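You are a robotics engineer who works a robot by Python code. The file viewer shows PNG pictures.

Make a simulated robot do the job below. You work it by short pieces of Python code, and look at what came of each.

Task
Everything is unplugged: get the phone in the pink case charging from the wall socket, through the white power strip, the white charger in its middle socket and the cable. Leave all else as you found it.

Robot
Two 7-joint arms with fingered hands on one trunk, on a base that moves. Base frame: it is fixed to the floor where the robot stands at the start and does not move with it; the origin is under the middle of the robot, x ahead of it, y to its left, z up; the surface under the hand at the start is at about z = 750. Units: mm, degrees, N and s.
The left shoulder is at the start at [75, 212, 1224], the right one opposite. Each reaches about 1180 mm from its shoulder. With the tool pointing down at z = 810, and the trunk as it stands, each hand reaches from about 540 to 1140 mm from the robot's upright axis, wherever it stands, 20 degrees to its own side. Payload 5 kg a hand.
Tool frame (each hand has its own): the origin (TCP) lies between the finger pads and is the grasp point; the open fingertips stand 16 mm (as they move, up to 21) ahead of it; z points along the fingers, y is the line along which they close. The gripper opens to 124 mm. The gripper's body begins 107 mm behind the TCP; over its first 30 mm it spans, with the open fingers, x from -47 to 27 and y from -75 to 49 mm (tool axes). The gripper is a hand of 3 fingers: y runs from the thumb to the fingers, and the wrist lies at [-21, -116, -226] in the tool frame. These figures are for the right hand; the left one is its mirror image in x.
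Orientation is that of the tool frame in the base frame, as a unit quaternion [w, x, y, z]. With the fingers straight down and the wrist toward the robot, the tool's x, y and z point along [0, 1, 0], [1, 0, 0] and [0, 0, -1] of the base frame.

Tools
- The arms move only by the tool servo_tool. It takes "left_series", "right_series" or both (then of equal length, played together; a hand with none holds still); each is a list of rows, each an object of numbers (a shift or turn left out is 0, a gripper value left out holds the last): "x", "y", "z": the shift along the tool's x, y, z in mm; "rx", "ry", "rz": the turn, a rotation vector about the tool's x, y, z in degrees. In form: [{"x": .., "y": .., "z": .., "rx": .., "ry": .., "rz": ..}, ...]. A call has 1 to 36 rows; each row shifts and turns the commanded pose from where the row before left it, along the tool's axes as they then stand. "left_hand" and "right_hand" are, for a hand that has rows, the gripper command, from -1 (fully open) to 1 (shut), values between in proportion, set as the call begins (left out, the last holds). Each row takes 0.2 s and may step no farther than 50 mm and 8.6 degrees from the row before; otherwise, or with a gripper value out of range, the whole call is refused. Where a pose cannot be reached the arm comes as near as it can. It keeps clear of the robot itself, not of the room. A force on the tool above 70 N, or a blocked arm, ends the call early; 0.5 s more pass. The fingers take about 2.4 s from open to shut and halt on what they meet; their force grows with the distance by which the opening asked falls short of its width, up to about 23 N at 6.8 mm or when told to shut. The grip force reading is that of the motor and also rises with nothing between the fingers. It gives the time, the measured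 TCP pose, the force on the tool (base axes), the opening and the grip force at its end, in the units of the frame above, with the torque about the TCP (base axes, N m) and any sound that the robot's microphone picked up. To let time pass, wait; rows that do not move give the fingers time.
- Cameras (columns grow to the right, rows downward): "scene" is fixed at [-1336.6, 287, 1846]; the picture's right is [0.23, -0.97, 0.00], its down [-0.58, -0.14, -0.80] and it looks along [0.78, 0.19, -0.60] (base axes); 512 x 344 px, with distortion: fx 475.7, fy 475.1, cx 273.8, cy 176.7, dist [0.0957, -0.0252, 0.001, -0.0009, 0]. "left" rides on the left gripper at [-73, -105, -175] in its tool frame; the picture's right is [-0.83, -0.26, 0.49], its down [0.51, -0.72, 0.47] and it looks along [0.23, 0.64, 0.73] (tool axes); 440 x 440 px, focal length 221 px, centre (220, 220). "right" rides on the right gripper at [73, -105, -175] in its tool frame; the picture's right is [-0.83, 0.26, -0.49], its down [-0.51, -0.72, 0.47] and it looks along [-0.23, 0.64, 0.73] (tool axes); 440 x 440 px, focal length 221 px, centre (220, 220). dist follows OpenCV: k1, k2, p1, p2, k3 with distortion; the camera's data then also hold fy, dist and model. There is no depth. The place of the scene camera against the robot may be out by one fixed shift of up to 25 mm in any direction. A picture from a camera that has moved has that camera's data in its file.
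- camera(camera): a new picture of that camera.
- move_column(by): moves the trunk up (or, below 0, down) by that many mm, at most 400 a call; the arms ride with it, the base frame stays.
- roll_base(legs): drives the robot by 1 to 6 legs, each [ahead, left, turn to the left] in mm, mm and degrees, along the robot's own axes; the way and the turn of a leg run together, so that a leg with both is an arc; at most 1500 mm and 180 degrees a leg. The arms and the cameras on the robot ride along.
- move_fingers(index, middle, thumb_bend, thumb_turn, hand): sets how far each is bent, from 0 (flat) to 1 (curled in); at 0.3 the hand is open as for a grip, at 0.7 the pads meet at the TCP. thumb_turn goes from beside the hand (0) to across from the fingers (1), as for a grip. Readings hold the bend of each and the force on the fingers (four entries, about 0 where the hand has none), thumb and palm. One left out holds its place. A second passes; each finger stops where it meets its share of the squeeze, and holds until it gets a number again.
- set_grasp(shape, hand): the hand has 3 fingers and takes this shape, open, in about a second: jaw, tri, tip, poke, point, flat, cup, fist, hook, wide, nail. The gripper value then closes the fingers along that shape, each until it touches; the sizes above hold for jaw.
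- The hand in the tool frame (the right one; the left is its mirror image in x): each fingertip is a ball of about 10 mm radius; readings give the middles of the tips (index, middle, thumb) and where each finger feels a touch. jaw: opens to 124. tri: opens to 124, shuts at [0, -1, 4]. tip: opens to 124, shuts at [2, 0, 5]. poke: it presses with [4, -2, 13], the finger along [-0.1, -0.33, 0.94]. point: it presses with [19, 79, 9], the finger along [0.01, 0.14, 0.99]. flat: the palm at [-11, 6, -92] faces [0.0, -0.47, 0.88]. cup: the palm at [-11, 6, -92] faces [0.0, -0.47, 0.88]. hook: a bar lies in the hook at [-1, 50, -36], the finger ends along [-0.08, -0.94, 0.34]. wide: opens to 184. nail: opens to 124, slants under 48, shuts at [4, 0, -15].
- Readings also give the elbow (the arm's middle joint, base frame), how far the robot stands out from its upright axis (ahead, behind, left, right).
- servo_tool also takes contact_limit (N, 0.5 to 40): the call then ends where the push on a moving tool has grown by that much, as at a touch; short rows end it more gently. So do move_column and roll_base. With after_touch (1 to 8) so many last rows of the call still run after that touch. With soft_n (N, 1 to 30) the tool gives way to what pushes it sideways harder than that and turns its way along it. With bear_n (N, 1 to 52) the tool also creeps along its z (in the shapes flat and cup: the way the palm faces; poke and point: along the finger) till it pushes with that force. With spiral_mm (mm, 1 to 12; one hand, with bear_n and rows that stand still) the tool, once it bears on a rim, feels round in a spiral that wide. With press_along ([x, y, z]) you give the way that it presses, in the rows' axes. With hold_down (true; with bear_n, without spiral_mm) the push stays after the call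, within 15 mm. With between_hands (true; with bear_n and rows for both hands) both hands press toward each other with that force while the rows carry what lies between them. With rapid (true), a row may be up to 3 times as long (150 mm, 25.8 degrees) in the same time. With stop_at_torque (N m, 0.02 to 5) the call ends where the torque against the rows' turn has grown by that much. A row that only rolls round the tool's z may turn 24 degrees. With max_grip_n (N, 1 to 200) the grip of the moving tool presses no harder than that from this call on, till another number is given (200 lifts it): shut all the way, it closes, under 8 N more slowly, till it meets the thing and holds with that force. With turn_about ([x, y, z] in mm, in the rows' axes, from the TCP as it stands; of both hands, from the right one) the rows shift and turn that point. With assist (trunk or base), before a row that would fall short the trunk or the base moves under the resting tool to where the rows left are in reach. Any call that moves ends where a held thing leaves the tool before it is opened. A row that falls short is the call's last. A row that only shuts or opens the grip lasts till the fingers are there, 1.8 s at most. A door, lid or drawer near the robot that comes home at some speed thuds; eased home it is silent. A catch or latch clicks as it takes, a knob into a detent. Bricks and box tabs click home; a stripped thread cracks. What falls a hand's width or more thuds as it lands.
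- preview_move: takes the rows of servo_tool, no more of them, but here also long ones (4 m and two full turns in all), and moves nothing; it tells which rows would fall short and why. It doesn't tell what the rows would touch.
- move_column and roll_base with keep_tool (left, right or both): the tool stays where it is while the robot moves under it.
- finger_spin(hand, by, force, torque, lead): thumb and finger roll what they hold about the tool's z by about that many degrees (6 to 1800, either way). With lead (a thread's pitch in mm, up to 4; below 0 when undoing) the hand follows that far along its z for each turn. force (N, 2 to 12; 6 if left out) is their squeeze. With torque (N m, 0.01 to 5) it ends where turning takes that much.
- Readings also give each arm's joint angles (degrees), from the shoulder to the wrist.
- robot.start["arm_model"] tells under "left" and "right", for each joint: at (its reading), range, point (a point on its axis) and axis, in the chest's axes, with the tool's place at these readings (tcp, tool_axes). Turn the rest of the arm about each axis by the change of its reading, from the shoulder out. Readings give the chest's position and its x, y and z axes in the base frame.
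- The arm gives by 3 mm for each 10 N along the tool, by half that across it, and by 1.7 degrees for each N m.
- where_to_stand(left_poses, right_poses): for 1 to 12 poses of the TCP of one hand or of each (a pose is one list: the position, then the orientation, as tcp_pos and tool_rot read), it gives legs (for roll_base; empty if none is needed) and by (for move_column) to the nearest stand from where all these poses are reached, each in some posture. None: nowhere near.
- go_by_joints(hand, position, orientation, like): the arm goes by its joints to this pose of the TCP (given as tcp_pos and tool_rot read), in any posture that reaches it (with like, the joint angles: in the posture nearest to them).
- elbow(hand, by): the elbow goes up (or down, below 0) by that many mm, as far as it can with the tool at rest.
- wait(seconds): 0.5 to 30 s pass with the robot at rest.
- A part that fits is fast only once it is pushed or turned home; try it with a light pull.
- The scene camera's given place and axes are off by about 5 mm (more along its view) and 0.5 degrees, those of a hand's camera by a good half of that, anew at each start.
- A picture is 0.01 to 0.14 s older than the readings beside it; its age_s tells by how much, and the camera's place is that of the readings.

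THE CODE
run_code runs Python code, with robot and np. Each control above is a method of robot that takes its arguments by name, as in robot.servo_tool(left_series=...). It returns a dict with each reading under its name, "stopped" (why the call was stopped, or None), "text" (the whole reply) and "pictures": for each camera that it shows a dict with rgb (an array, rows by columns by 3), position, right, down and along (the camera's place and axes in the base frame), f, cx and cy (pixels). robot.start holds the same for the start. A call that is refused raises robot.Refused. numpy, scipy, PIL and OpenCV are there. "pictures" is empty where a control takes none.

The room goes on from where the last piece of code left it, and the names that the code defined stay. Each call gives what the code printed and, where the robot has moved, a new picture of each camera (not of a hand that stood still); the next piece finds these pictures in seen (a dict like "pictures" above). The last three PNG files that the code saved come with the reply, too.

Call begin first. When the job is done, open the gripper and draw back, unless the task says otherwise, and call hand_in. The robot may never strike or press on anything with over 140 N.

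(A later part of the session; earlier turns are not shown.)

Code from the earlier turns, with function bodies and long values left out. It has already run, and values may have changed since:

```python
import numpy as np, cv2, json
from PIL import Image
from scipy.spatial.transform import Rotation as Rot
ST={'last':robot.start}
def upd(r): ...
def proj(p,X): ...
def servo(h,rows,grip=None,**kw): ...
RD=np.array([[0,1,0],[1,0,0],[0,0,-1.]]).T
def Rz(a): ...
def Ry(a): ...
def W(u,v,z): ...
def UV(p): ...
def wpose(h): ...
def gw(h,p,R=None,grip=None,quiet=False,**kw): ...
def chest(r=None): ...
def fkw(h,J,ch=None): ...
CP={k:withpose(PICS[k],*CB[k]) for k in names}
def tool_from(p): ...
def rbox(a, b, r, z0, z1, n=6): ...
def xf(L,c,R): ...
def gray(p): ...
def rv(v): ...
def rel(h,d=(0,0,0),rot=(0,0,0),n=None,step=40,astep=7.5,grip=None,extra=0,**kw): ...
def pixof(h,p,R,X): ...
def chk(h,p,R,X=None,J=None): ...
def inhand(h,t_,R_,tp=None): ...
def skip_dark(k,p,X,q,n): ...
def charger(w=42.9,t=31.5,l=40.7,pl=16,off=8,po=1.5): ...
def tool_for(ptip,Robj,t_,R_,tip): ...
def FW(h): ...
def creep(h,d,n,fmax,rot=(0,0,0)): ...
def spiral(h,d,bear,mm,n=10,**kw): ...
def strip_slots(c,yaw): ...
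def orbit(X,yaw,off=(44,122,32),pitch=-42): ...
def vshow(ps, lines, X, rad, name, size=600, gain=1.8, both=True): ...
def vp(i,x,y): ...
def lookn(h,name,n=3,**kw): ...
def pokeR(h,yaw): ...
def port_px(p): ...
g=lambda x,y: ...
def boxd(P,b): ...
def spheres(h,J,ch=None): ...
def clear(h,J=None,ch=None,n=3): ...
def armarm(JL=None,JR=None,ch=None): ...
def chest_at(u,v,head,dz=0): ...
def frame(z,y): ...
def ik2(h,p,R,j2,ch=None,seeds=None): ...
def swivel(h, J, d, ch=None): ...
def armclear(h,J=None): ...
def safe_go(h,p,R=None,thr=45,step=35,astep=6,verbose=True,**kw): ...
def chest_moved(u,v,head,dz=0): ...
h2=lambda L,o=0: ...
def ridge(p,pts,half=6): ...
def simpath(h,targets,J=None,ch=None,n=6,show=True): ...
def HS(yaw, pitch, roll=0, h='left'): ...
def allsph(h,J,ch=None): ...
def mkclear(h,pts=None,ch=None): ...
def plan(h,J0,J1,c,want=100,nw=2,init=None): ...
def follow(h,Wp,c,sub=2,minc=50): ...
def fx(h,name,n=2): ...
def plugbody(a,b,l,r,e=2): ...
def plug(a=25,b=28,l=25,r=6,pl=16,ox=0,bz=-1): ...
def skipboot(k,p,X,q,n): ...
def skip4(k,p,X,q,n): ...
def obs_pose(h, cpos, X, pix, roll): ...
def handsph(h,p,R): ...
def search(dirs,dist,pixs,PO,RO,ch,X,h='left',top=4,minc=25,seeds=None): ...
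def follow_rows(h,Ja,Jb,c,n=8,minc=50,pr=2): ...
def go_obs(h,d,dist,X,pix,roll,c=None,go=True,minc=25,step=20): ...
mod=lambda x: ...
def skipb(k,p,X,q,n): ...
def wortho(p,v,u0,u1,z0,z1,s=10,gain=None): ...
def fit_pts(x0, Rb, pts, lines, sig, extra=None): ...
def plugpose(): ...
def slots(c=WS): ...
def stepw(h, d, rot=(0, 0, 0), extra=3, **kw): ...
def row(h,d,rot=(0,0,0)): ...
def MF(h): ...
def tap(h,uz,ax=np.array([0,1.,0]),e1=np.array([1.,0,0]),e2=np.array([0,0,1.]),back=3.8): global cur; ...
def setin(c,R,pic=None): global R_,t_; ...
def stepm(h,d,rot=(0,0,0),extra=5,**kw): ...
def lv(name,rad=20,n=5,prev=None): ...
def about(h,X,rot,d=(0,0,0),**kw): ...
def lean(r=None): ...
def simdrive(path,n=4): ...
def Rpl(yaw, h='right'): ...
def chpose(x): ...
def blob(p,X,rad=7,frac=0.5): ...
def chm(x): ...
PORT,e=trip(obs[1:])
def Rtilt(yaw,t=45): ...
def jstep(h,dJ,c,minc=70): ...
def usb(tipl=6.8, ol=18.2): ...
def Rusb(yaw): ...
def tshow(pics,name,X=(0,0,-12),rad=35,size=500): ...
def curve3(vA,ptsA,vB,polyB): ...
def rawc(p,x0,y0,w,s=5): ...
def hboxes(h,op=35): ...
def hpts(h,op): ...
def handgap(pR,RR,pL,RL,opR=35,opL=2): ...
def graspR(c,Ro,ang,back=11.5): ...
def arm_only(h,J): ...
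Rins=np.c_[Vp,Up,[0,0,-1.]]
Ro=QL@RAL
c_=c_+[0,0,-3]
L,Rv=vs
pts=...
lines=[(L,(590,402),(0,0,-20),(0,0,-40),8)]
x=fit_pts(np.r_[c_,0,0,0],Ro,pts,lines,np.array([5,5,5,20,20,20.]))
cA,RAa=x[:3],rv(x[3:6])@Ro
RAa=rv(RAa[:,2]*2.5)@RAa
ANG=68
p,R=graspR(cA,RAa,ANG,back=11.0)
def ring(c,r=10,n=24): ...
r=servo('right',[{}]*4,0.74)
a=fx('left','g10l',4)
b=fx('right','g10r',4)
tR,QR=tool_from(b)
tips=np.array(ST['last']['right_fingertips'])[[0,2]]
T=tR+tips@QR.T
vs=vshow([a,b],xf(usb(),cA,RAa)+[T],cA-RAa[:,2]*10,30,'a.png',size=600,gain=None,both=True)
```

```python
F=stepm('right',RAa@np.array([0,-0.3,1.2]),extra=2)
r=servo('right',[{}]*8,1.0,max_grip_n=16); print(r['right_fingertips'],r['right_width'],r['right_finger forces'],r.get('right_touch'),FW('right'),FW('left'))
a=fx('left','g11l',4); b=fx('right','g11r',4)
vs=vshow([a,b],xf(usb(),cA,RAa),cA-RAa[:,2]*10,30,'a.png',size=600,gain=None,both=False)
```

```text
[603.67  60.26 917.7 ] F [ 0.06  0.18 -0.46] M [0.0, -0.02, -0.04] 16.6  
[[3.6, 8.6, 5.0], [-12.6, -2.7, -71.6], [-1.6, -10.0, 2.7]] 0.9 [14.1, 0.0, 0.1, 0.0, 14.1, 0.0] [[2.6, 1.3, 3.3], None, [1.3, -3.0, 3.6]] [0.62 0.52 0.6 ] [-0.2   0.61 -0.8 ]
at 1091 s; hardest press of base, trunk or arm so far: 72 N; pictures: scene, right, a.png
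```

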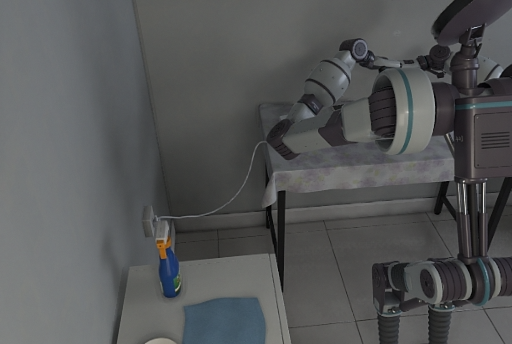

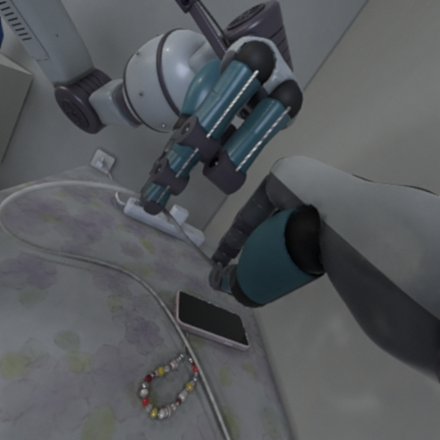

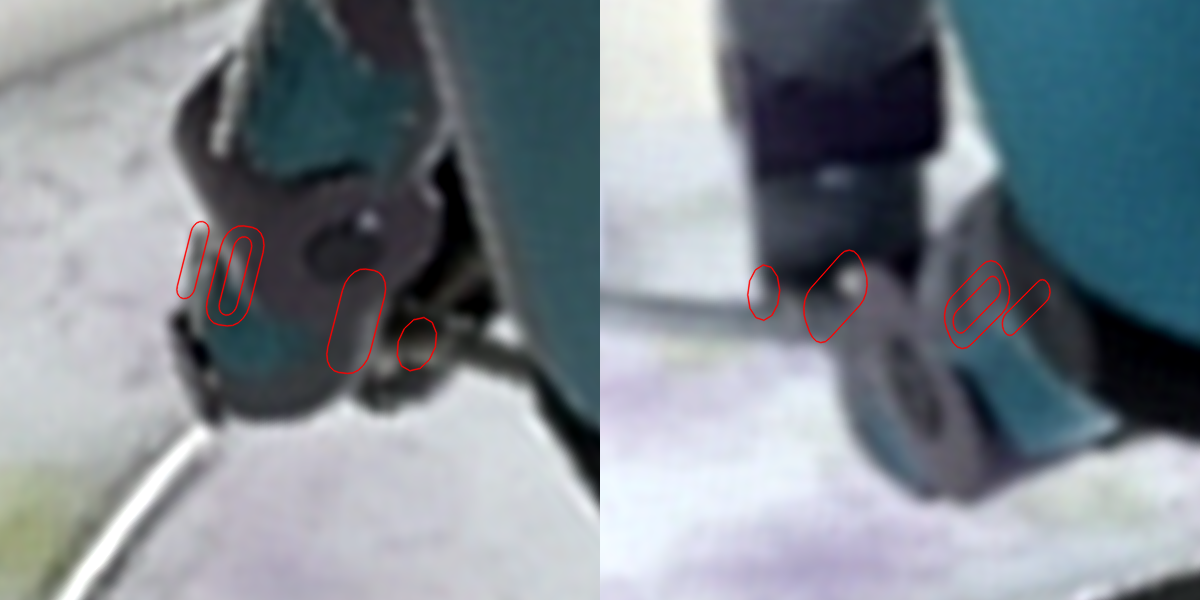

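```python
r=servo('right',[{}]*4,1.0,max_grip_n=21); print(r['right_fingertips'],r['right_width'],r['right_finger forces'],r.get('right_touch'))
r=servo('left',[{}]*4,0.68); print(r['left_width'],r['right_fingertips'],r['right_finger forces'])
pL,QL=wpose('left'); print(QL, handgap(*wpose('right'),pL-QL[:,2]*30-QL[:,0]*15-QL[:,1]*10,QL,2,20))
r=rel('left',-QL[:,2]*30-QL[:,0]*15-QL[:,1]*10,step=8,contact_limit=3); print(r['stopped'])
r=rel('left',(-30,50,20),step=15,extra=2); print(r['stopped'],r['right_fingertips'],r['right_finger forces'],lean(),clear('left'))
a=fx('left','g12l',3); b=fx('right','g12r',2)
vs=vshow([a,b],[],cA-RAa[:,2]*10,45,'a.png',size=600,gain=None,both=False)
```

```text
[[2.9, 8.4, 6.1], [-12.6, -2.7, -71.6], [-2.4, -7.9, 1.9]] 0.8 [20.9, 0.0, 0.1, 0.1, 20.6, 0.0] [[1.1, 2.3, 4.3], None, [-0.2, -3.1, 2.7]]
21.6 [[3.9, 7.3, 5.0], [-12.6, -2.7, -71.6], [-1.3, -10.1, 3.3]] [20.2, 0.0, 0.0, 0.0, 20.2, 0.0]
[[ 0.95  0.28 -0.1 ]
 [ 0.24 -0.92 -0.32]
 [-0.18  0.28 -0.94]] (np.float64(15.38752239662106), 2)
None
None [[4.2, 8.1, 5.0], [-12.6, -2.7, -71.6], [0.1, -10.2, 3.1]] [19.5, 0.1, 0.0, 0.0, 19.6, 0.0] ['hardest press of base, trunk or arm so far: 72 N'] [(119, 'flap', 'elbow'), (123, 'table', 'elbow'), (177, 'leg', 'elbow')]
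at 1098 s; hardest press of base, trunk or arm so far: 72 N; pictures: scene, left, a.png
```

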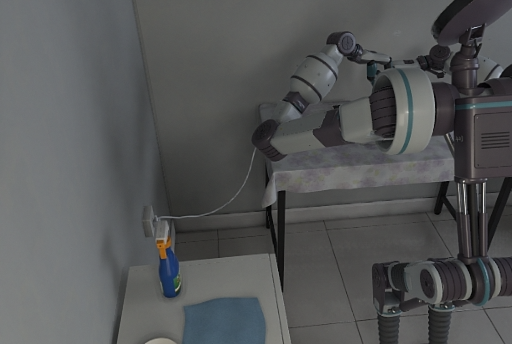

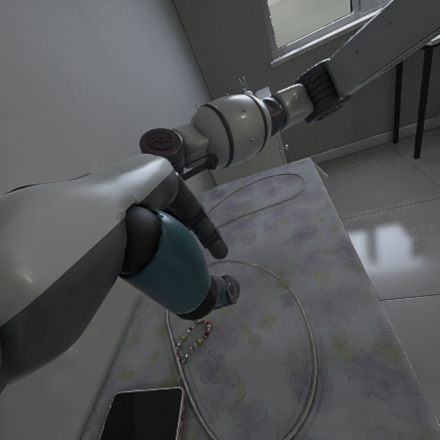

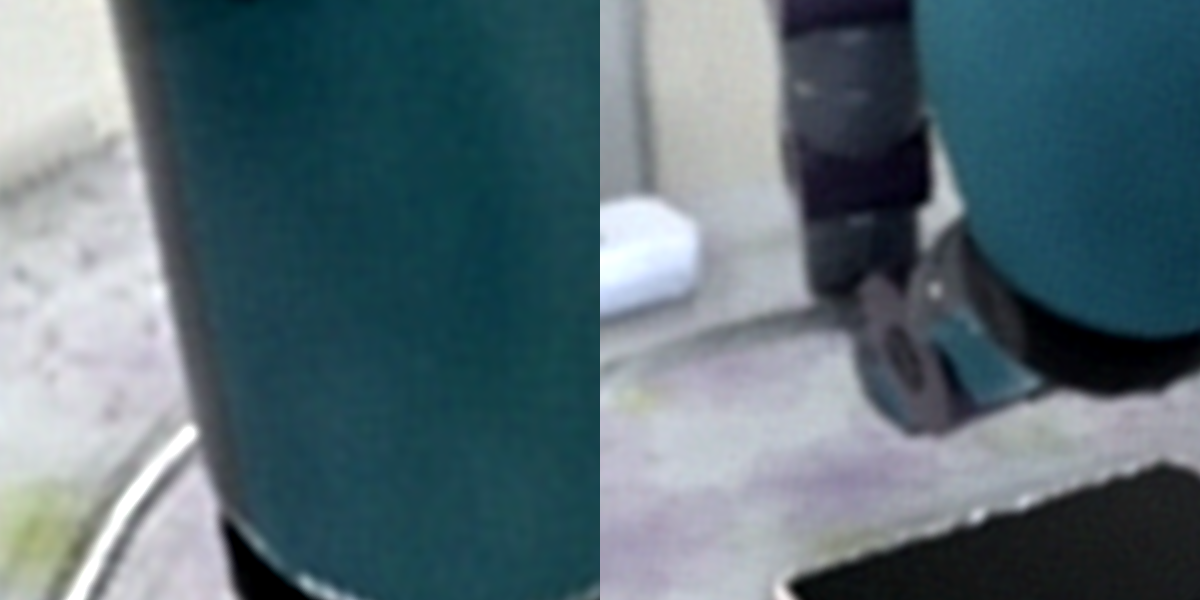

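```python
ok=safe_go('left',(520,300,1010),Rz(-45)@RD,thr=60,step=30,astep=5,verbose=False)
r=upd(robot.set_grasp(shape='fist',hand='left'))
ok=ok and safe_go('left',(640,560,900),Rz(-30)@Ry(-20)@RD,thr=60,step=30,astep=5)
tR,QR=wpose('right'); tP=np.array([1.3,-1.0,4.0])+11.5*np.array([-np.sin(np.radians(ANG)),0,np.cos(np.radians(ANG))]); RP=graspR(np.zeros(3),np.eye(3),ANG)[1].T; print(tP,RP)
def toolP(c,Ro): R=Ro@RP.T; return np.array(c)-R@tP,R
pI,RI=toolP(PORT+[0,0,40],Rins); print(pI,RI)
from scipy.spatial.transform import Slerp
sl=Slerp([0,1],Rot.from_matrix([QR,RI])); print(np.degrees(Rot.from_matrix(RI@QR.T).as_rotvec()))
way=[(np.array([570,160,930.]),sl(0.35).as_matrix()),(np.array([560,290,920.]),sl(0.7).as_matrix()),(pI+[0,-20,20],RI),(pI,RI),(pI-[0,0,40],RI)]
simpath('right',way); print(handgap(pI,RI,*wpose('left'),2,10))
```

```text
left uvz [639.25 558.72 901.4 ] F [ 0.66 -0.24  0.3 ] M [0.0, 0.01, 0.0] w 0.1 g 0.0 stop: None
    err [-0.75 -1.28  1.4 ] [ 0.15 -0.01  0.4 ] J [51.0, 65.7, -12.3, 94.8, 90.8, -47.8, -27.4] elbow [  51.53  706.87 1004.3 ]
    clear [(179, 'charger', 'hand'), (195, 'bwall', 'hand'), (198, 'strip', 'hand')] worst arm 220 arm-arm (299, 'upper', 'upper')
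[-9.36 -1.    8.31] [[ 0.37  0.   -0.93]
 [ 0.    1.    0.  ]
 [ 0.93  0.    0.37]]
[587.39 434.7  873.78] [[-0.07  0.98 -0.18]
 [ 0.37  0.19  0.91]
 [ 0.93  0.   -0.37]]
[ 21.96  71.91 -46.11]
[570. 160. 930.] [ 86.  39. -64. 102. 110. -33. -20.] err 0.0 elb [ 287. -421.  976.] worst (147, 'table', 'elbow')
[560. 290. 920.] [ 85.  28. -68. 103.  67. -24.  46.] err 0.0 elb [ 316. -341.  938.] worst (114, 'table', 'elbow')
[587.39 414.7  893.78] [ 73.   8. -57.  92.  42. -36.  75.] err 0.0 elb [ 289. -185.  846.] worst (22, 'table', 'elbow')
[587.39 434.7  873.78] [ 73.   6. -58.  89.  40. -34.  75.] err 0.0 elb [ 286. -167.  841.] worst (18, 'table', 'elbow')
[587.39 434.7  833.78] [ 71.   6. -59.  86.  41. -30.  72.] err 0.0 elb [ 277. -168.  833.] worst (12, 'table', 'elbow')
(np.float64(92.66406005332813), 0)
at 1109 s; hardest press of base, trunk or arm so far: 72 N; pictures: scene, left
```

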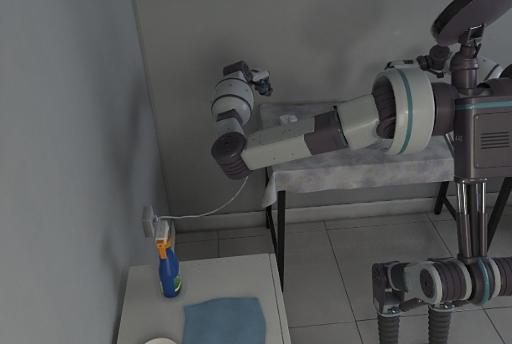

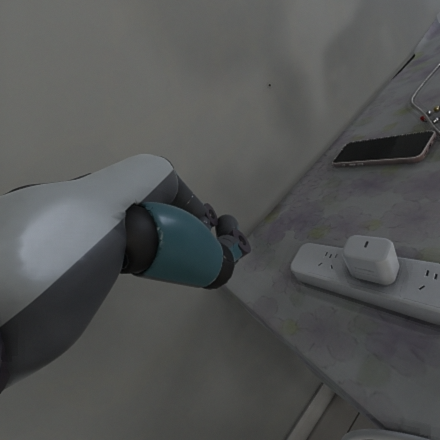

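```python
r=upd(robot.move_column(by=110,keep_tool='both')); print(r['stopped'],r['trunk travel left (down, up)'],UV(chest()[0]),lean())
for h in ('left','right'): print(h,wpose(h)[0],UV(r[h+'_elbow']),r[h+'_joint angles'],clear(h))
print(r['right_fingertips'],r['right_finger forces'])
simpath('right',way)
p,R=orbit(PORT,-52); simpath('left',[(p,R)])
```

```text
None [-491.0, 72.0] [ -94.94   62.3  1311.5 ] ['hardest press of base, trunk or arm so far: 72 N']
left [640.39 558.08 901.1 ] [  44.5   674.49 1071.3 ] [41.4, 58.0, -17.7, 85.1, 90.5, -43.0, -37.8] [(178, 'charger', 'hand'), (194, 'bwall', 'hand'), (197, 'strip', 'hand')]
right [603.58  60.61 917.6 ] [ 241.57 -404.15 1047.8 ] [69.3, 35.6, -56.3, 82.8, 121.1, -53.6, -73.6] [(165, 'bwall', 'fore'), (207, 'table', 'hand'), (416, 'strip', 'hand')]
[[4.2, 8.1, 5.0], [-12.6, -2.7, -71.6], [0.1, -9.4, 3.3]] [18.6, 0.1, 0.0, 0.0, 18.6, 0.0]
[570. 160. 930.] [ 70.  34. -64.  90. 119. -33. -40.] err 0.0 elb [ 248. -388. 1043.] worst (173, 'bwall', 'fore')
[560. 290. 920.] [ 83.  27. -90.  90. 117.  -4.  -0.] err 0.0 elb [ 319. -330. 1099.] worst (171, 'table', 'hand')
[587.39 414.7  893.78] [  91.   10. -106.   78.  142.   13.   13.] err 0.0 elb [ 371. -200. 1137.] worst (110, 'charger', 'hand')
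[587.39 434.7  873.78] [  89.    8. -105.   74.  140.   12.   13.] err 0.0 elb [ 364. -178. 1115.] worst (82, 'charger', 'hand')
[587.39 434.7  833.78] [ 82.   7. -99.  70. 133.   8.  12.] err 0.0 elb [ 341. -171. 1068.] worst (60, 'charger', 'hand')
[699.94 499.85 853.99] [ 52.  37.  -8.  53. 115. -68. -89.] err 0.0 elb [154. 560. 996.] worst (116, 'charger', 'hand')
at 1112 s; hardest press of base, trunk or arm so far: 72 N; pictures: scene
```

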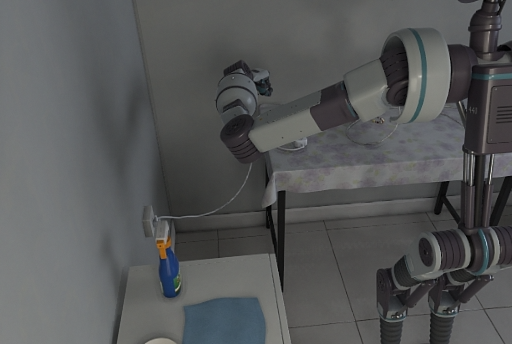

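```python
r=upd(robot.elbow(hand='right',by=-70)); print(UV(r['right_elbow']),r['right_joint angles'])
simpath('right',way)
for w in way[:2]:
    ok=safe_go('right',*w,thr=65,step=15,astep=4)
    print(ST['last']['right_fingertips'],ST['last']['right_finger forces'])
    if not ok: break
a=fx('left','h1l',2); Image.fromarray(np.clip(cv2.resize(a['rgb'],None,fx=2,fy=2,interpolation=cv2.INTER_CUBIC)*1.8,0,255).astype(np.uint8)).save('a.png')
```

```text
[ 219.84 -353.29  980.5 ] [59.8, 27.9, -37.3, 83.0, 105.2, -64.8, -67.8]
[570. 160. 930.] [ 56.  25. -41.  90.  98. -49. -32.] err 0.0 elb [ 204. -328.  957.] worst (154, 'table', 'elbow')
[560. 290. 920.] [ 54.  16. -47.  90.  76. -35.  11.] err 0.0 elb [ 202. -252.  926.] worst (127, 'table', 'elbow')
[587.39 414.7  893.78] [ 51.  -1. -43.  78.  52. -34.  43.] err 0.0 elb [ 187. -113.  904.] worst (106, 'table', 'fore')
[587.39 434.7  873.78] [ 51.  -3. -44.  74.  53. -32.  40.] err 0.0 elb [188. -97. 906.] worst (82, 'charger', 'hand')
[587.39 434.7  833.78] [ 51.  -3. -45.  70.  59. -28.  34.] err 0.0 elb [186. -97. 905.] worst (60, 'charger', 'hand')
right uvz [569.45 160.47 930.5 ] F [ 0.49 -0.4   0.3 ] M [0.01, -0.03, -0.01] w 0.1 g 20.5 stop: None
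    err [-0.55  0.47  0.5 ] [ 0.02  0.15 -0.18] J [55.8, 24.5, -40.6, 90.3, 97.3, -49.0, -31.9] elbow [ 203.3  -327.19  952.4 ]
    clear [(152, 'table', 'elbow'), (203, 'bwall', 'hand'), (343, 'strip', 'hand')] worst arm 153 arm-arm (299, 'upper', 'upper')
[[4.2, 8.1, 5.0], [-12.6, -2.7, -71.6], [0.5, -9.6, 2.8]] [18.9, 0.0, 0.0, 0.0, 18.8, 0.0]
right uvz [559.33 288.74 919.4 ] F [0.14 0.37 0.1 ] M [-0.02, -0.02, 0.0] w 0.1 g 21.3 stop: None
    err [-0.67 -1.26 -0.6 ] [ 0.21 -0.4   0.48] J [55.0, 16.4, -48.1, 89.9, 77.8, -34.3, 10.2] elbow [ 206.37 -256.1   927.9 ]
    clear [(130, 'table', 'elbow'), (214, 'bwall', 'hand'), (231, 'charger', 'hand')] worst arm 130 arm-arm (299, 'upper', 'upper')
[[4.2, 8.1, 5.0], [-12.6, -2.7, -71.6], [0.5, -9.6, 2.8]] [19.0, 0.0, 0.0, 0.0, 18.8, 0.0]
at 1122 s; hardest press of base, trunk or arm so far: 72 N; pictures: scene, right, a.png
```

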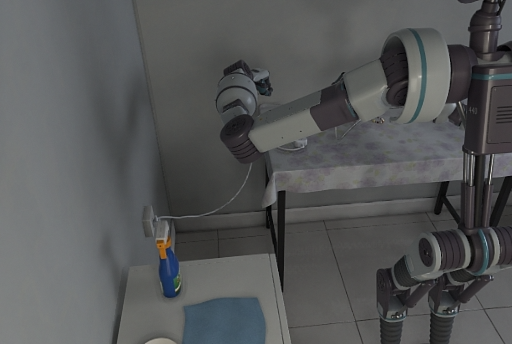

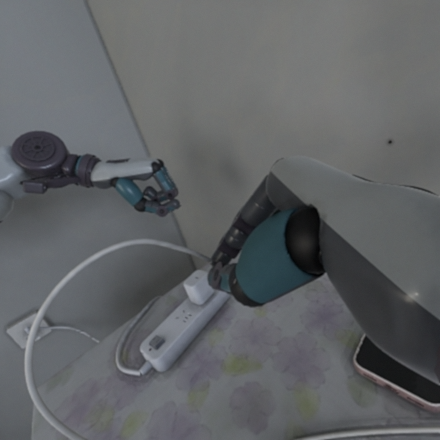

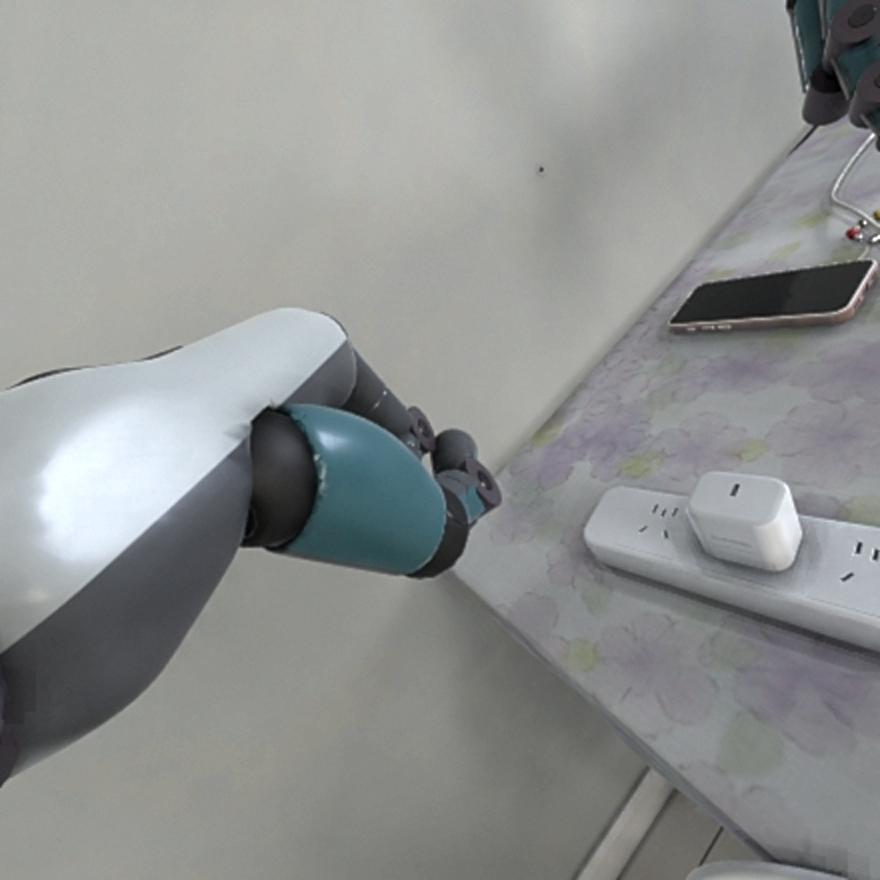

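```python
ok=safe_go('right',*way[2],thr=65,step=15,astep=4)
ok=ok and safe_go('right',pI-[0,0,10],RI,thr=65,step=10,astep=4)
print(ST['last']['right_fingertips'],ST['last']['right_finger forces'])
p,R=orbit(PORT+[0,0,15],-52); print(handgap(*wpose('right'),p,R,2,10))
ok=safe_go('left',p,R,thr=60,step=20,astep=5)
a=lookn('left','h2l',4)
def plugA(pic=None):
    p,R=wpose('right') if pic is None else tool_from(pic); return p+R@tP,R@RP
def portm(): return xf([rbox(8.6,2.8,1.3,0,0)[0]],PORT,Rins)
c_,Ro=plugA(); vshow([a],xf(usb(),c_,Ro)+portm(),PORT+[0,0,25],35,'a.png',size=700,gain=None,both=True)
```

```text
right uvz [589.35 413.93 893.7 ] F [ 0.25 -1.05  0.  ] M [-0.02, -0.02, 0.01] w 0.1 g 20.8 stop: None
    err [ 1.96 -0.77 -0.08] [-0.36  0.18 -0.23] J [51.8, -0.5, -44.1, 78.5, 51.5, -33.7, 44.9] elbow [ 192.11 -118.6   903.1 ]
    clear [(107, 'table', 'fore'), (111, 'charger', 'hand'), (123, 'strip', 'hand')] worst arm 108 arm-arm (207, 'hand', 'hand')
right uvz [587.48 435.   864.6 ] F [ 0.51  0.24 -0.3 ] M [-0.0, -0.01, -0.01] w 0.1 g 20.6 stop: None
    err [0.09 0.3  0.82] [ 0.09 -0.11 -0.3 ] J [53.1, -1.2, -48.2, 73.4, 54.6, -27.9, 43.1] elbow [ 199.54 -114.11  910.4 ]
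    clear [(76, 'charger', 'hand'), (86, 'strip', 'hand'), (97, 'table', 'hand')] worst arm 101 arm-arm (196, 'hand', 'hand')
[[4.2, 8.1, 5.0], [-12.6, -2.7, -71.6], [0.5, -9.6, 2.8]] [19.5, 0.0, 0.0, 0.0, 19.4, 0.0]
(np.float64(76.4321073847071), 3)
left uvz [698.62 499.19 866.9 ] F [ 0.6  -0.12 -0.3 ] M [0.01, 0.04, -0.01] w 0.1 g 0.1 stop: None
    err [-1.32 -0.66 -2.09] [-0.01  0.24 -0.3 ] J [52.5, 38.1, -9.0, 54.9, 115.5, -67.4, -86.9] elbow [152.36 565.46 997.1 ]
    clear [(123, 'charger', 'hand'), (132, 'strip', 'hand'), (141, 'bwall', 'hand')] worst arm 174 arm-arm (169, 'hand', 'hand')
reg n 155 med 0.14 d [1.05, 1.17, 0.31, 0.05, 0.11, -0.02]
at 1139 s; hardest press of base, trunk or arm so far: 72 N; pictures: scene, right, left, a.png
```

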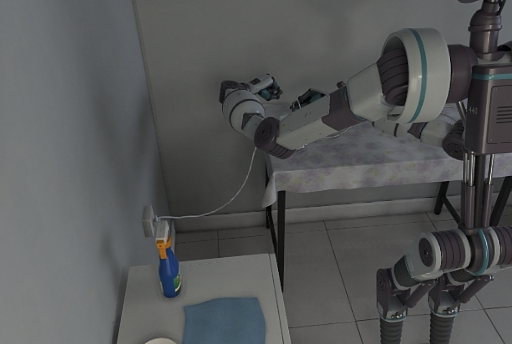

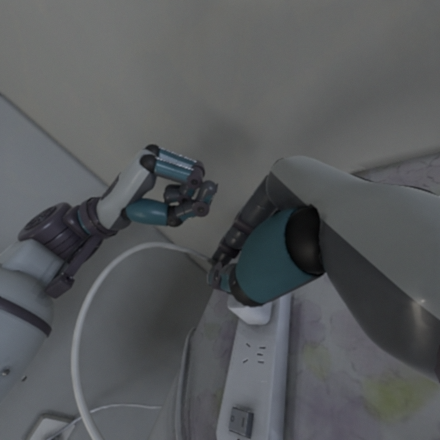

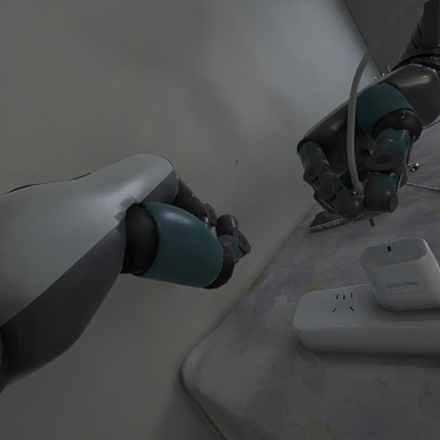

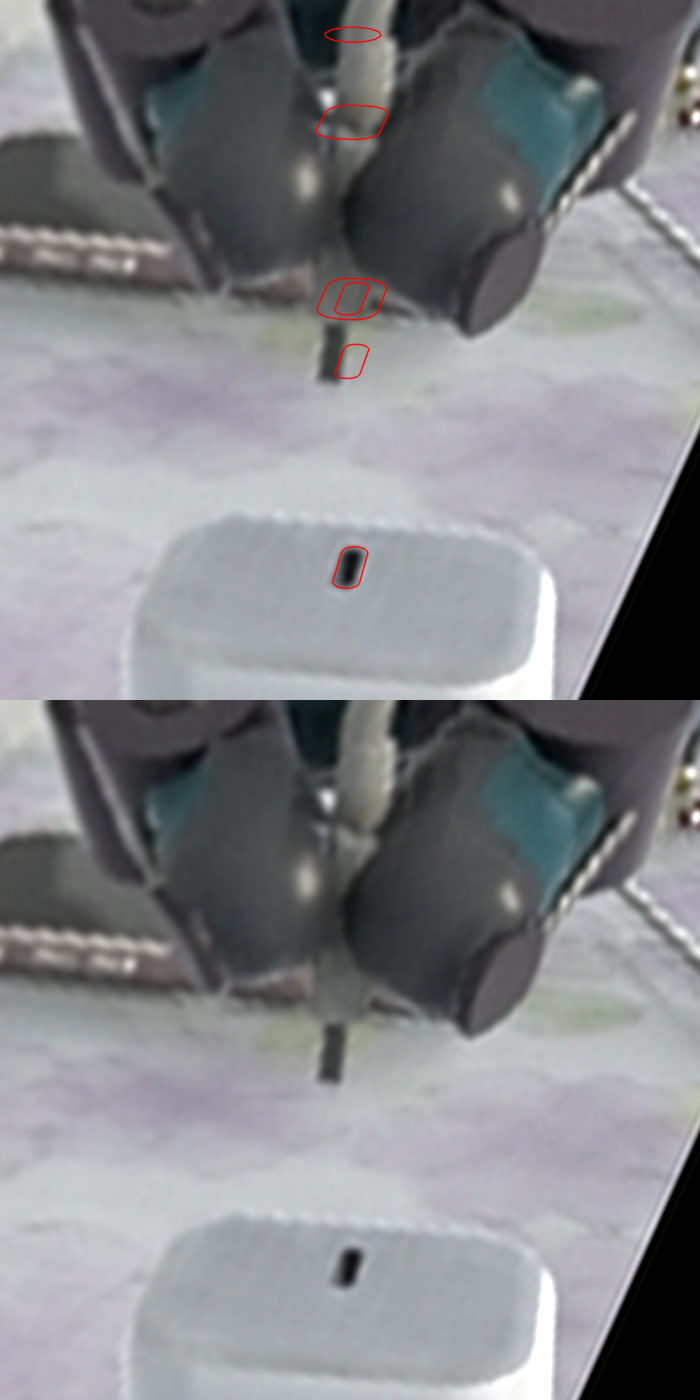

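```python
c=mkclear('left'); X=PORT+[0,0,12]
cand=[]
for yaw in (-90,-80,-70,-25,-10,10,28):
    p,R=orbit(X,yaw); J=simpath('left',[(p,R)],show=False); q=fkw('left',J)[0]; d=c(J)[:-1]
    print(yaw,p.round(),J.round(),np.linalg.norm(q-p).round(),int(d.min()),d.argmin(),round(handgap(*wpose('right'),p,R,2,10)[0]),pixof('left',p,R,PORT+[0,0,25]))
```

```text
-90 [713. 416. 866.] [  84.   25.  -26.    9.  107. -104. -113.] 23.0 0 10 50 (array([373., 219., 197.]), array([641.6 , 610.35, 926.23]))
-80 [715. 439. 866.] [  82.   27.  -22.    9.  108.  -99. -111.] 9.0 25 10 57 (array([373., 219., 197.]), array([610.93, 617.47, 926.23]))
-70 [713. 462. 866.] [  71.   32.  -17.   28.  113.  -89. -101.] 0.0 41 10 64 (array([373., 219., 197.]), array([579.49, 619.15, 926.23]))
-25 [660. 545. 866.] [ 31.  43.  -1.  81. 108. -33. -68.] 0.0 53 10 82 (array([373., 219., 197.]), array([453.64, 561.95, 926.23]))
-10 [630. 561. 866.] [ 21.  41.   4.  93.  76. -20. -35.] 0.0 55 10 87 (array([373., 219., 197.]), array([426.22, 523.6 , 926.23]))
10 [585. 568. 866.] [ 21.  11.  25. 106.  32. -33. -20.] 0.0 56 10 84 (array([373., 219., 197.]), array([406.77, 463.96, 926.23]))
28 [545. 562. 866.] [ 26. -11.  35. 113.   8. -34. -20.] 0.0 56 10 79 (array([373., 219., 197.]), array([407.7 , 407.45, 926.23]))
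at 1139 s; hardest press of base, trunk or arm so far: 72 N; pictures: none, as the robot has not moved
```

```python
pics=[CP['h2l']]
for i,yaw in enumerate((-70,-30,-8)):
    p,R=orbit(X,yaw); ok=safe_go('left',p,R,thr=60,step=20,astep=5,verbose=False); print(ok,clear('left'),ST['last']['left_joint angles'],wpose('right')[0])
    if not ok: break
    pics.append(lookn('left','h3l%d'%i,6))
pics=[pics[1],pics[0],pics[2],pics[3]]
vs=vshow(pics,[],PORT+[0,0,26],20,'a.png',size=450,gain=None,both=False); print(lean())
```

```text
True [(101, 'bwall', 'hand'), (122, 'strip', 'hand'), (123, 'charger', 'hand')] [70.8, 31.9, -16.3, 28.3, 112.6, -88.9, -100.6] [586.9 434.9 864.2]
reg n 166 med 0.11 d [0.9, 0.96, 0.22, 0.3, 0.15, -0.07]
True [(131, 'charger', 'hand'), (140, 'strip', 'cam'), (147, 'table', 'hand')] [34.2, 43.3, -3.0, 77.5, 111.5, -38.8, -71.9] [587.81 434.46 865.1 ]
reg n 148 med 0.13 d [0.38, 0.56, 0.49, 0.06, -0.01, -0.07]
True [(119, 'cab', 'elbow'), (121, 'strip', 'cam'), (124, 'charger', 'hand')] [19.9, 44.7, 0.3, 94.2, 67.2, -14.4, -22.7] [587.66 434.94 865.1 ]
reg n 114 med 0.15 d [0.25, 1.0, 0.48, 0.01, -0.01, 0.04]
['hardest press of base, trunk or arm so far: 72 N']
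at 1152 s; hardest press of base, trunk or arm so far: 72 N; pictures: scene, left, a.png
```

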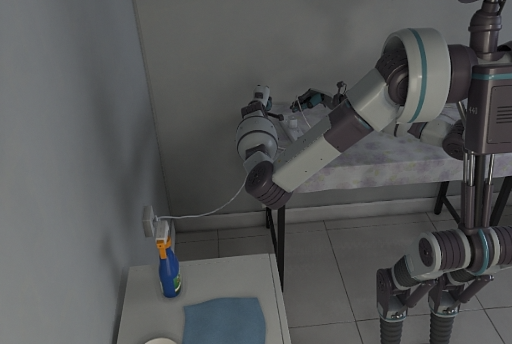

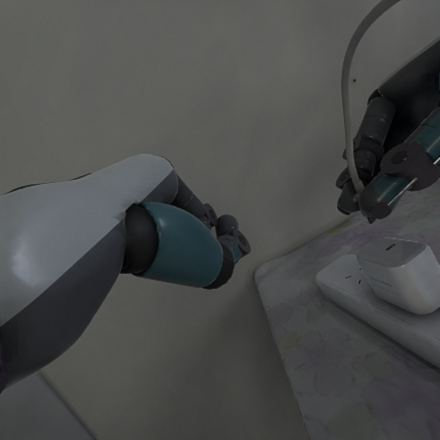

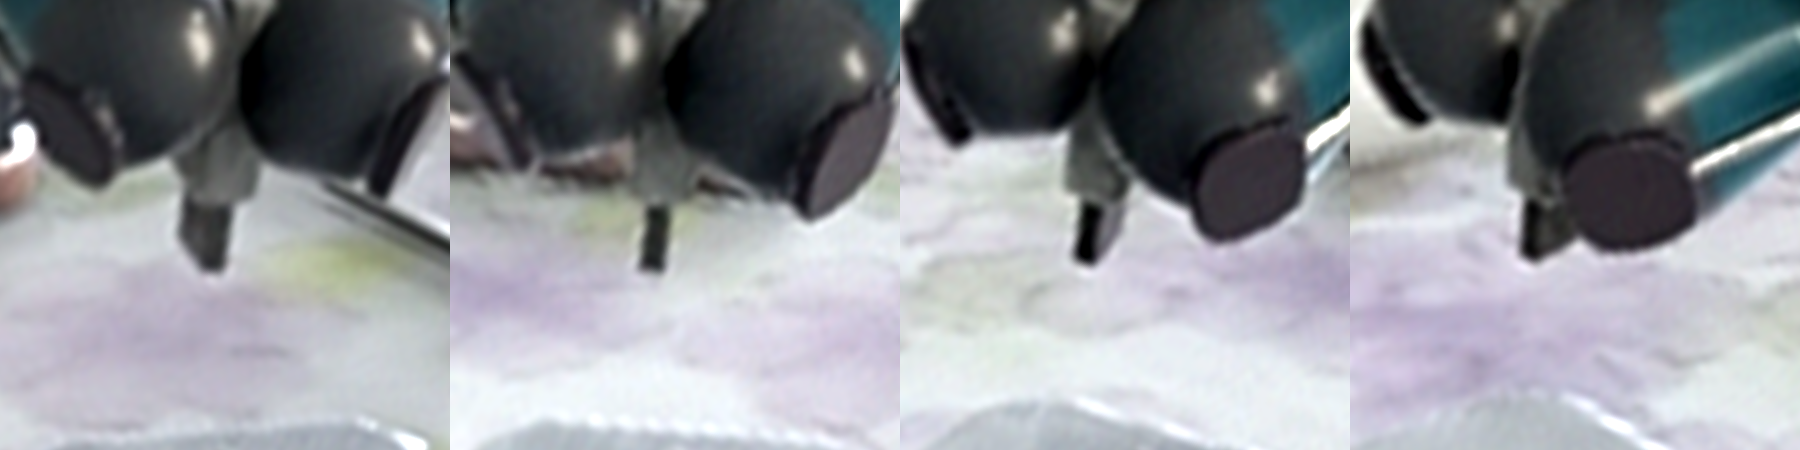

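```python
vs=vshow(pics,[],PORT+[0,0,40],22,'tmp.png',size=700,gain=None,both=False)
im=np.array(Image.open('tmp.png')); import os; os.remove('tmp.png'); Image.fromarray(np.vstack([im[:,:1400],im[:,1400:]])).save('a.png')
for p in pics: d=UV(p['position'])-PORT; print(np.degrees(np.arctan2(d[1],d[0])),d)
```

```text
91.64900488629192 [ -5.27 183.   107.08]
109.54498147364826 [-60.91 171.58 107.25]
131.76171393748868 [-121.05  135.57  108.67]
153.41642436685706 [-160.92   80.52  104.08]
at 1152 s; hardest press of base, trunk or arm so far: 72 N; pictures: a.png
```

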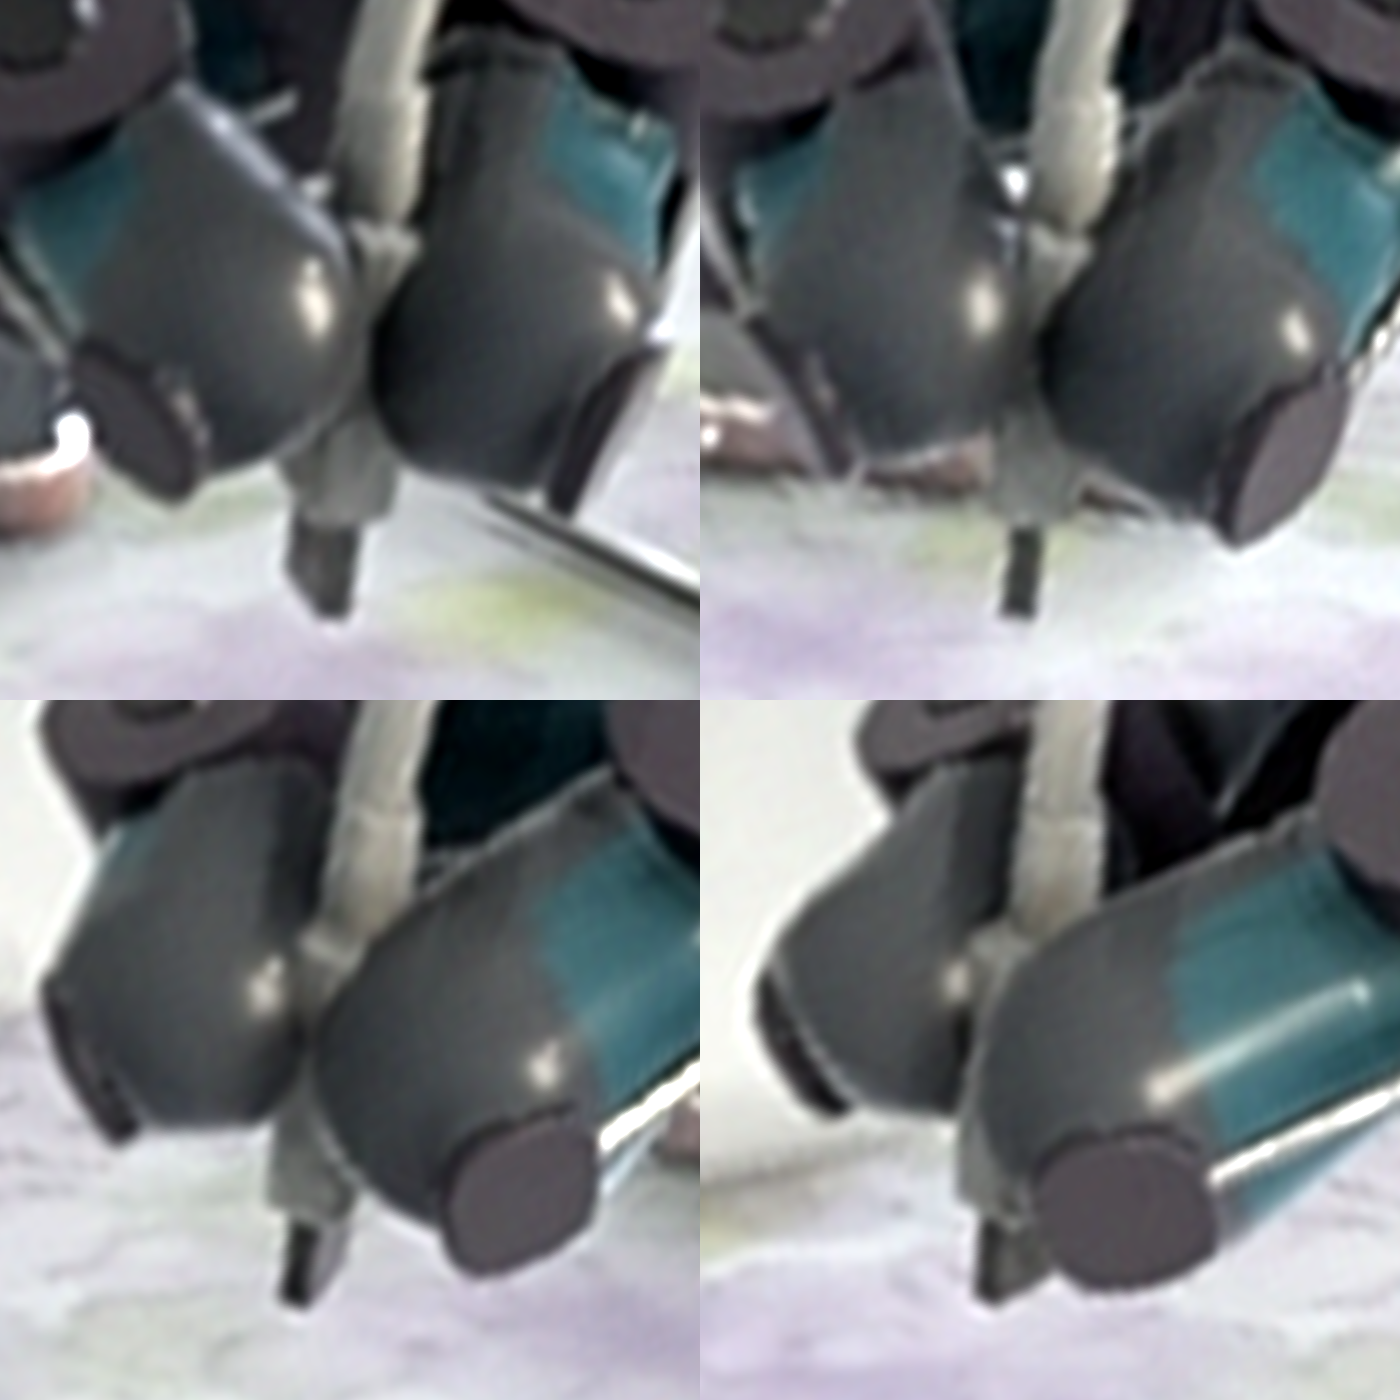

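```python
A=np.array
pts=[(vs[0],A([332,616.]),(3.9,0,6.8),3),(vs[1],A([317,615.]),(3.9,0,6.8),3),(vs[2],A([297,605.]),(3.9,0,6.8),3),(vs[3],A([292,603.]),(3.9,0,6.8),3),
     (vs[0],A([284,566.]),(-3.3,1.1,6.8),5),(vs[2],A([345,555.]),(-3.3,-1.1,6.8),5),
     (vs[0],A([386,88.]),(0,0,-26.7),5),(vs[1],A([380,88.]),(0,0,-26.7),5),(vs[2],A([380,108.]),(0,0,-26.7),5),(vs[3],A([363,110.]),(0,0,-26.7),5)]
lines=[(vs[1],(323,535),(0,0,0),(0,0,6),2),(vs[1],(318,600),(0,0,0),(0,0,6),2),(vs[0],(377,190),(0,0,-20),(0,0,-26),4),(vs[1],(367,190),(0,0,-20),(0,0,-26),4),(vs[2],(364,200),(0,0,-20),(0,0,-26),4),(vs[3],(356,200),(0,0,-20),(0,0,-26),4)]
c_,Ro=plugA()
x=fit_pts(np.r_[c_,0,0,0],Ro,pts,lines,np.array([5,5,5,20,20,20.]))
cI,RoI=x[:3],rv(x[3:6])@Ro; print(cI,'rel to Rins (w,t,a):',np.degrees(Rot.from_matrix(Rins.T@RoI).as_rotvec()))
vshow(pics,xf(usb(),cI,RoI),PORT+[0,0,40],22,'tmp.png',size=600,gain=None,both=False)
im=np.array(Image.open('tmp.png')); os.remove('tmp.png'); Image.fromarray(np.vstack([im[:,:1200],im[:,1200:]])).save('a.png')
```

```text
[586.95, 438.78, 852.22, -1.07, -7.66, 9.5] res [0.6, 0.4, -0.2, -0.5, 1.0, 0.3, -0.3, -1.4, -0.0, 0.4, 2.4, 1.4, 0.2, 1.3, 0.7, 2.0, -1.0, -1.2, -0.1, -1.7, -0.2, 1.7, -1.0, 1.0, 0.0, 0.1] sd [0.11, 0.2, 0.15, 0.62, 0.41, 2.34]
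[586.95 438.78 852.22] rel to Rins (w,t,a): [-7.4  -2.36 -9.16]
at 1152 s; hardest press of base, trunk or arm so far: 72 N; pictures: a.png
```

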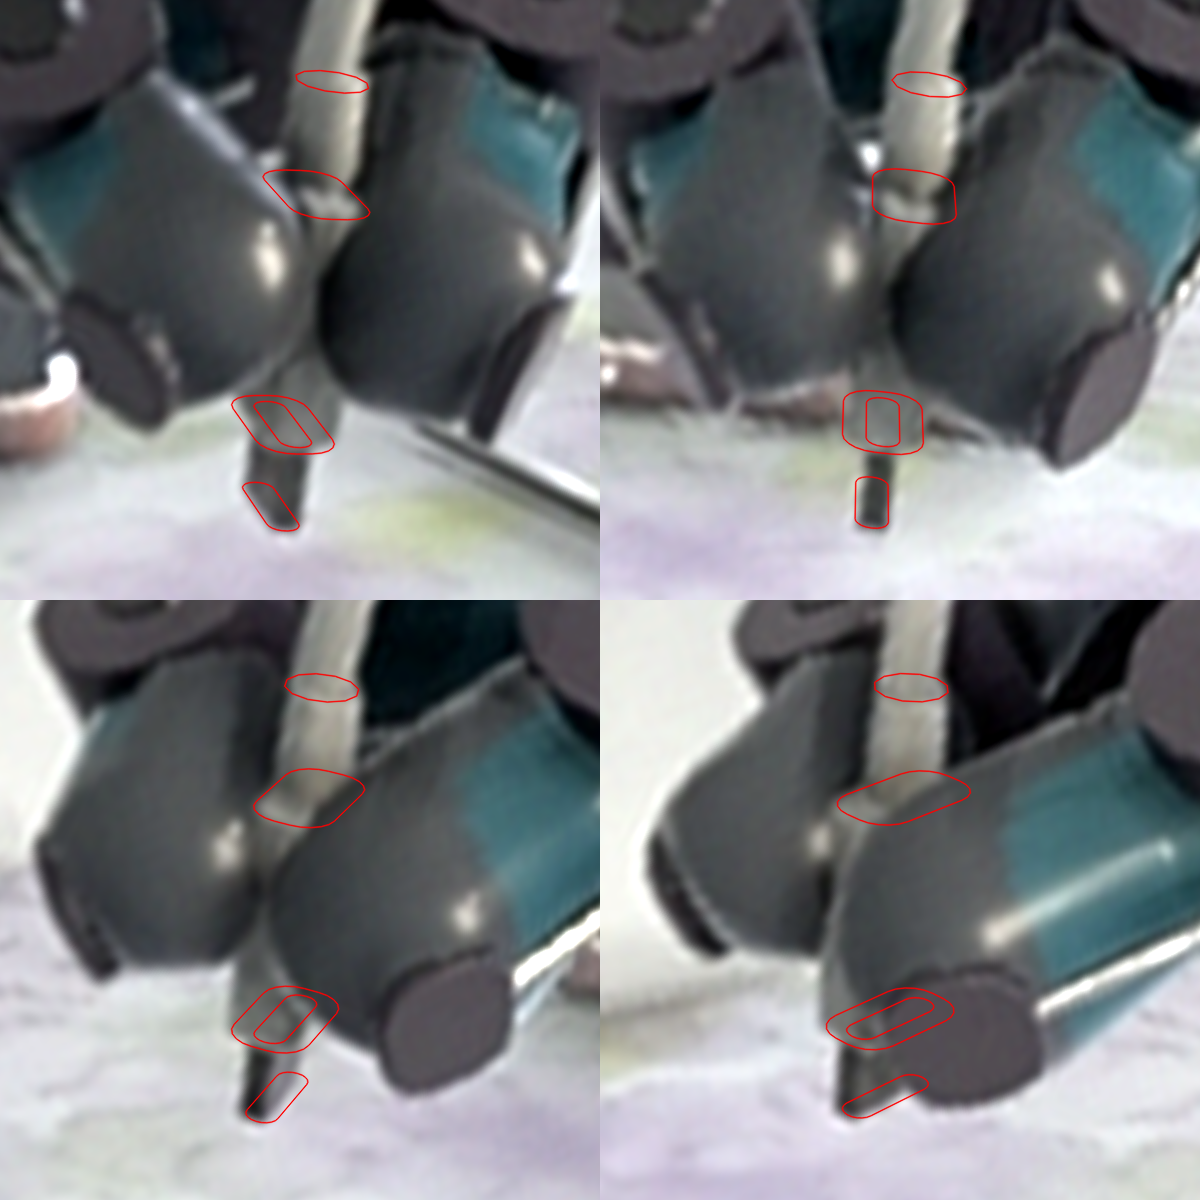

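```python
pm=np.array([587.3,434.8,864.7]); Rm=wpose('right')[1]; tP=Rm.T@(cI-pm); RP=Rm.T@RoI; print(tP,RP)
Up=Rz(10.8)@np.array([1.,0,0]); Vp=Rz(10.8)@np.array([0,1.,0]); Rins=rv([1.5,0.3,0])@np.c_[Vp,Up,[0,0,-1.]]
def toolX(X,Ro,q): return toolP(np.array(X)-Ro@np.array(q,float),Ro)
LEAD=(4.1,0,6.8); Rt=rv(-8*Up)@Rins
p,R=orbit(PORT+[0,0,2],-60.5); ok=safe_go('left',p,R,thr=60,step=20,astep=5,verbose=False); print(clear('left'),ST['last']['left_joint angles'])
p,R=toolX(PORT+Vp*2.6+[0,0,10],Rt,LEAD); ok=safe_go('right',p,R,thr=60,step=6,astep=3)
p,R=toolX(PORT+Vp*2.6+[0,0,3.5],Rt,LEAD); r=gw('right',p,R,step=4,contact_limit=2); F=stepm('right',(0,0,0))
def lp(name,prev=None,n=5,rad=13,model=True,both=True):
    a=lookn('left',name,n,verbose=False); c_,Ro=plugA()
    return vshow([CP[k] for k in ([prev] if prev else [])+[name]],(xf(usb(),c_,Ro)+portm()) if model else [],PORT+[0,0,5],rad,'a.png',size=600,gain=None,both=both and model)
vs=lp('h4l')
```

```text
[-10.1    0.37   8.34] [[ 0.32  0.18 -0.93]
 [-0.16  0.98  0.13]
 [ 0.93  0.11  0.34]]
[(116, 'charger', 'hand'), (119, 'strip', 'hand'), (121, 'bwall', 'hand')] [60.1, 35.2, -11.8, 43.5, 114.7, -77.4, -93.5]
right uvz [585.88 435.6  851.2 ] F [-0.19 -0.78 -0.2 ] M [0.02, -0.02, 0.03] w 0.2 g 21.0 stop: None
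    err [-0.94  0.59 -0.74] [ 0.37 -0.01  0.18] J [50.4, -3.0, -47.4, 77.7, 27.5, -35.2, 70.4] elbow [180.36 -97.69 901.5 ]
    clear [(71, 'charger', 'hand'), (82, 'strip', 'hand'), (94, 'table', 'hand')] worst arm 102 arm-arm (163, 'hand', 'hand')
right uvz [587.68 434.4  845.  ] F [ 0.29 -0.64 -0.1 ] M [-0.02, -0.02, 0.04] w 0.2 g 20.8 stop: None
    err [ 0.85 -0.61 -0.44] [-0.35  0.03  0.37] J [51.9, -1.7, -50.0, 77.3, 27.2, -34.2, 73.4] elbow [ 190.73 -105.39  906.6 ]
[587.75 434.58 845.1 ] F [-0.   -0.44  0.05] M [0.02, 0.02, -0.01] 0.2
at 1165 s; hardest press of base, trunk or arm so far: 72 N; pictures: scene, right, left, a.png
```

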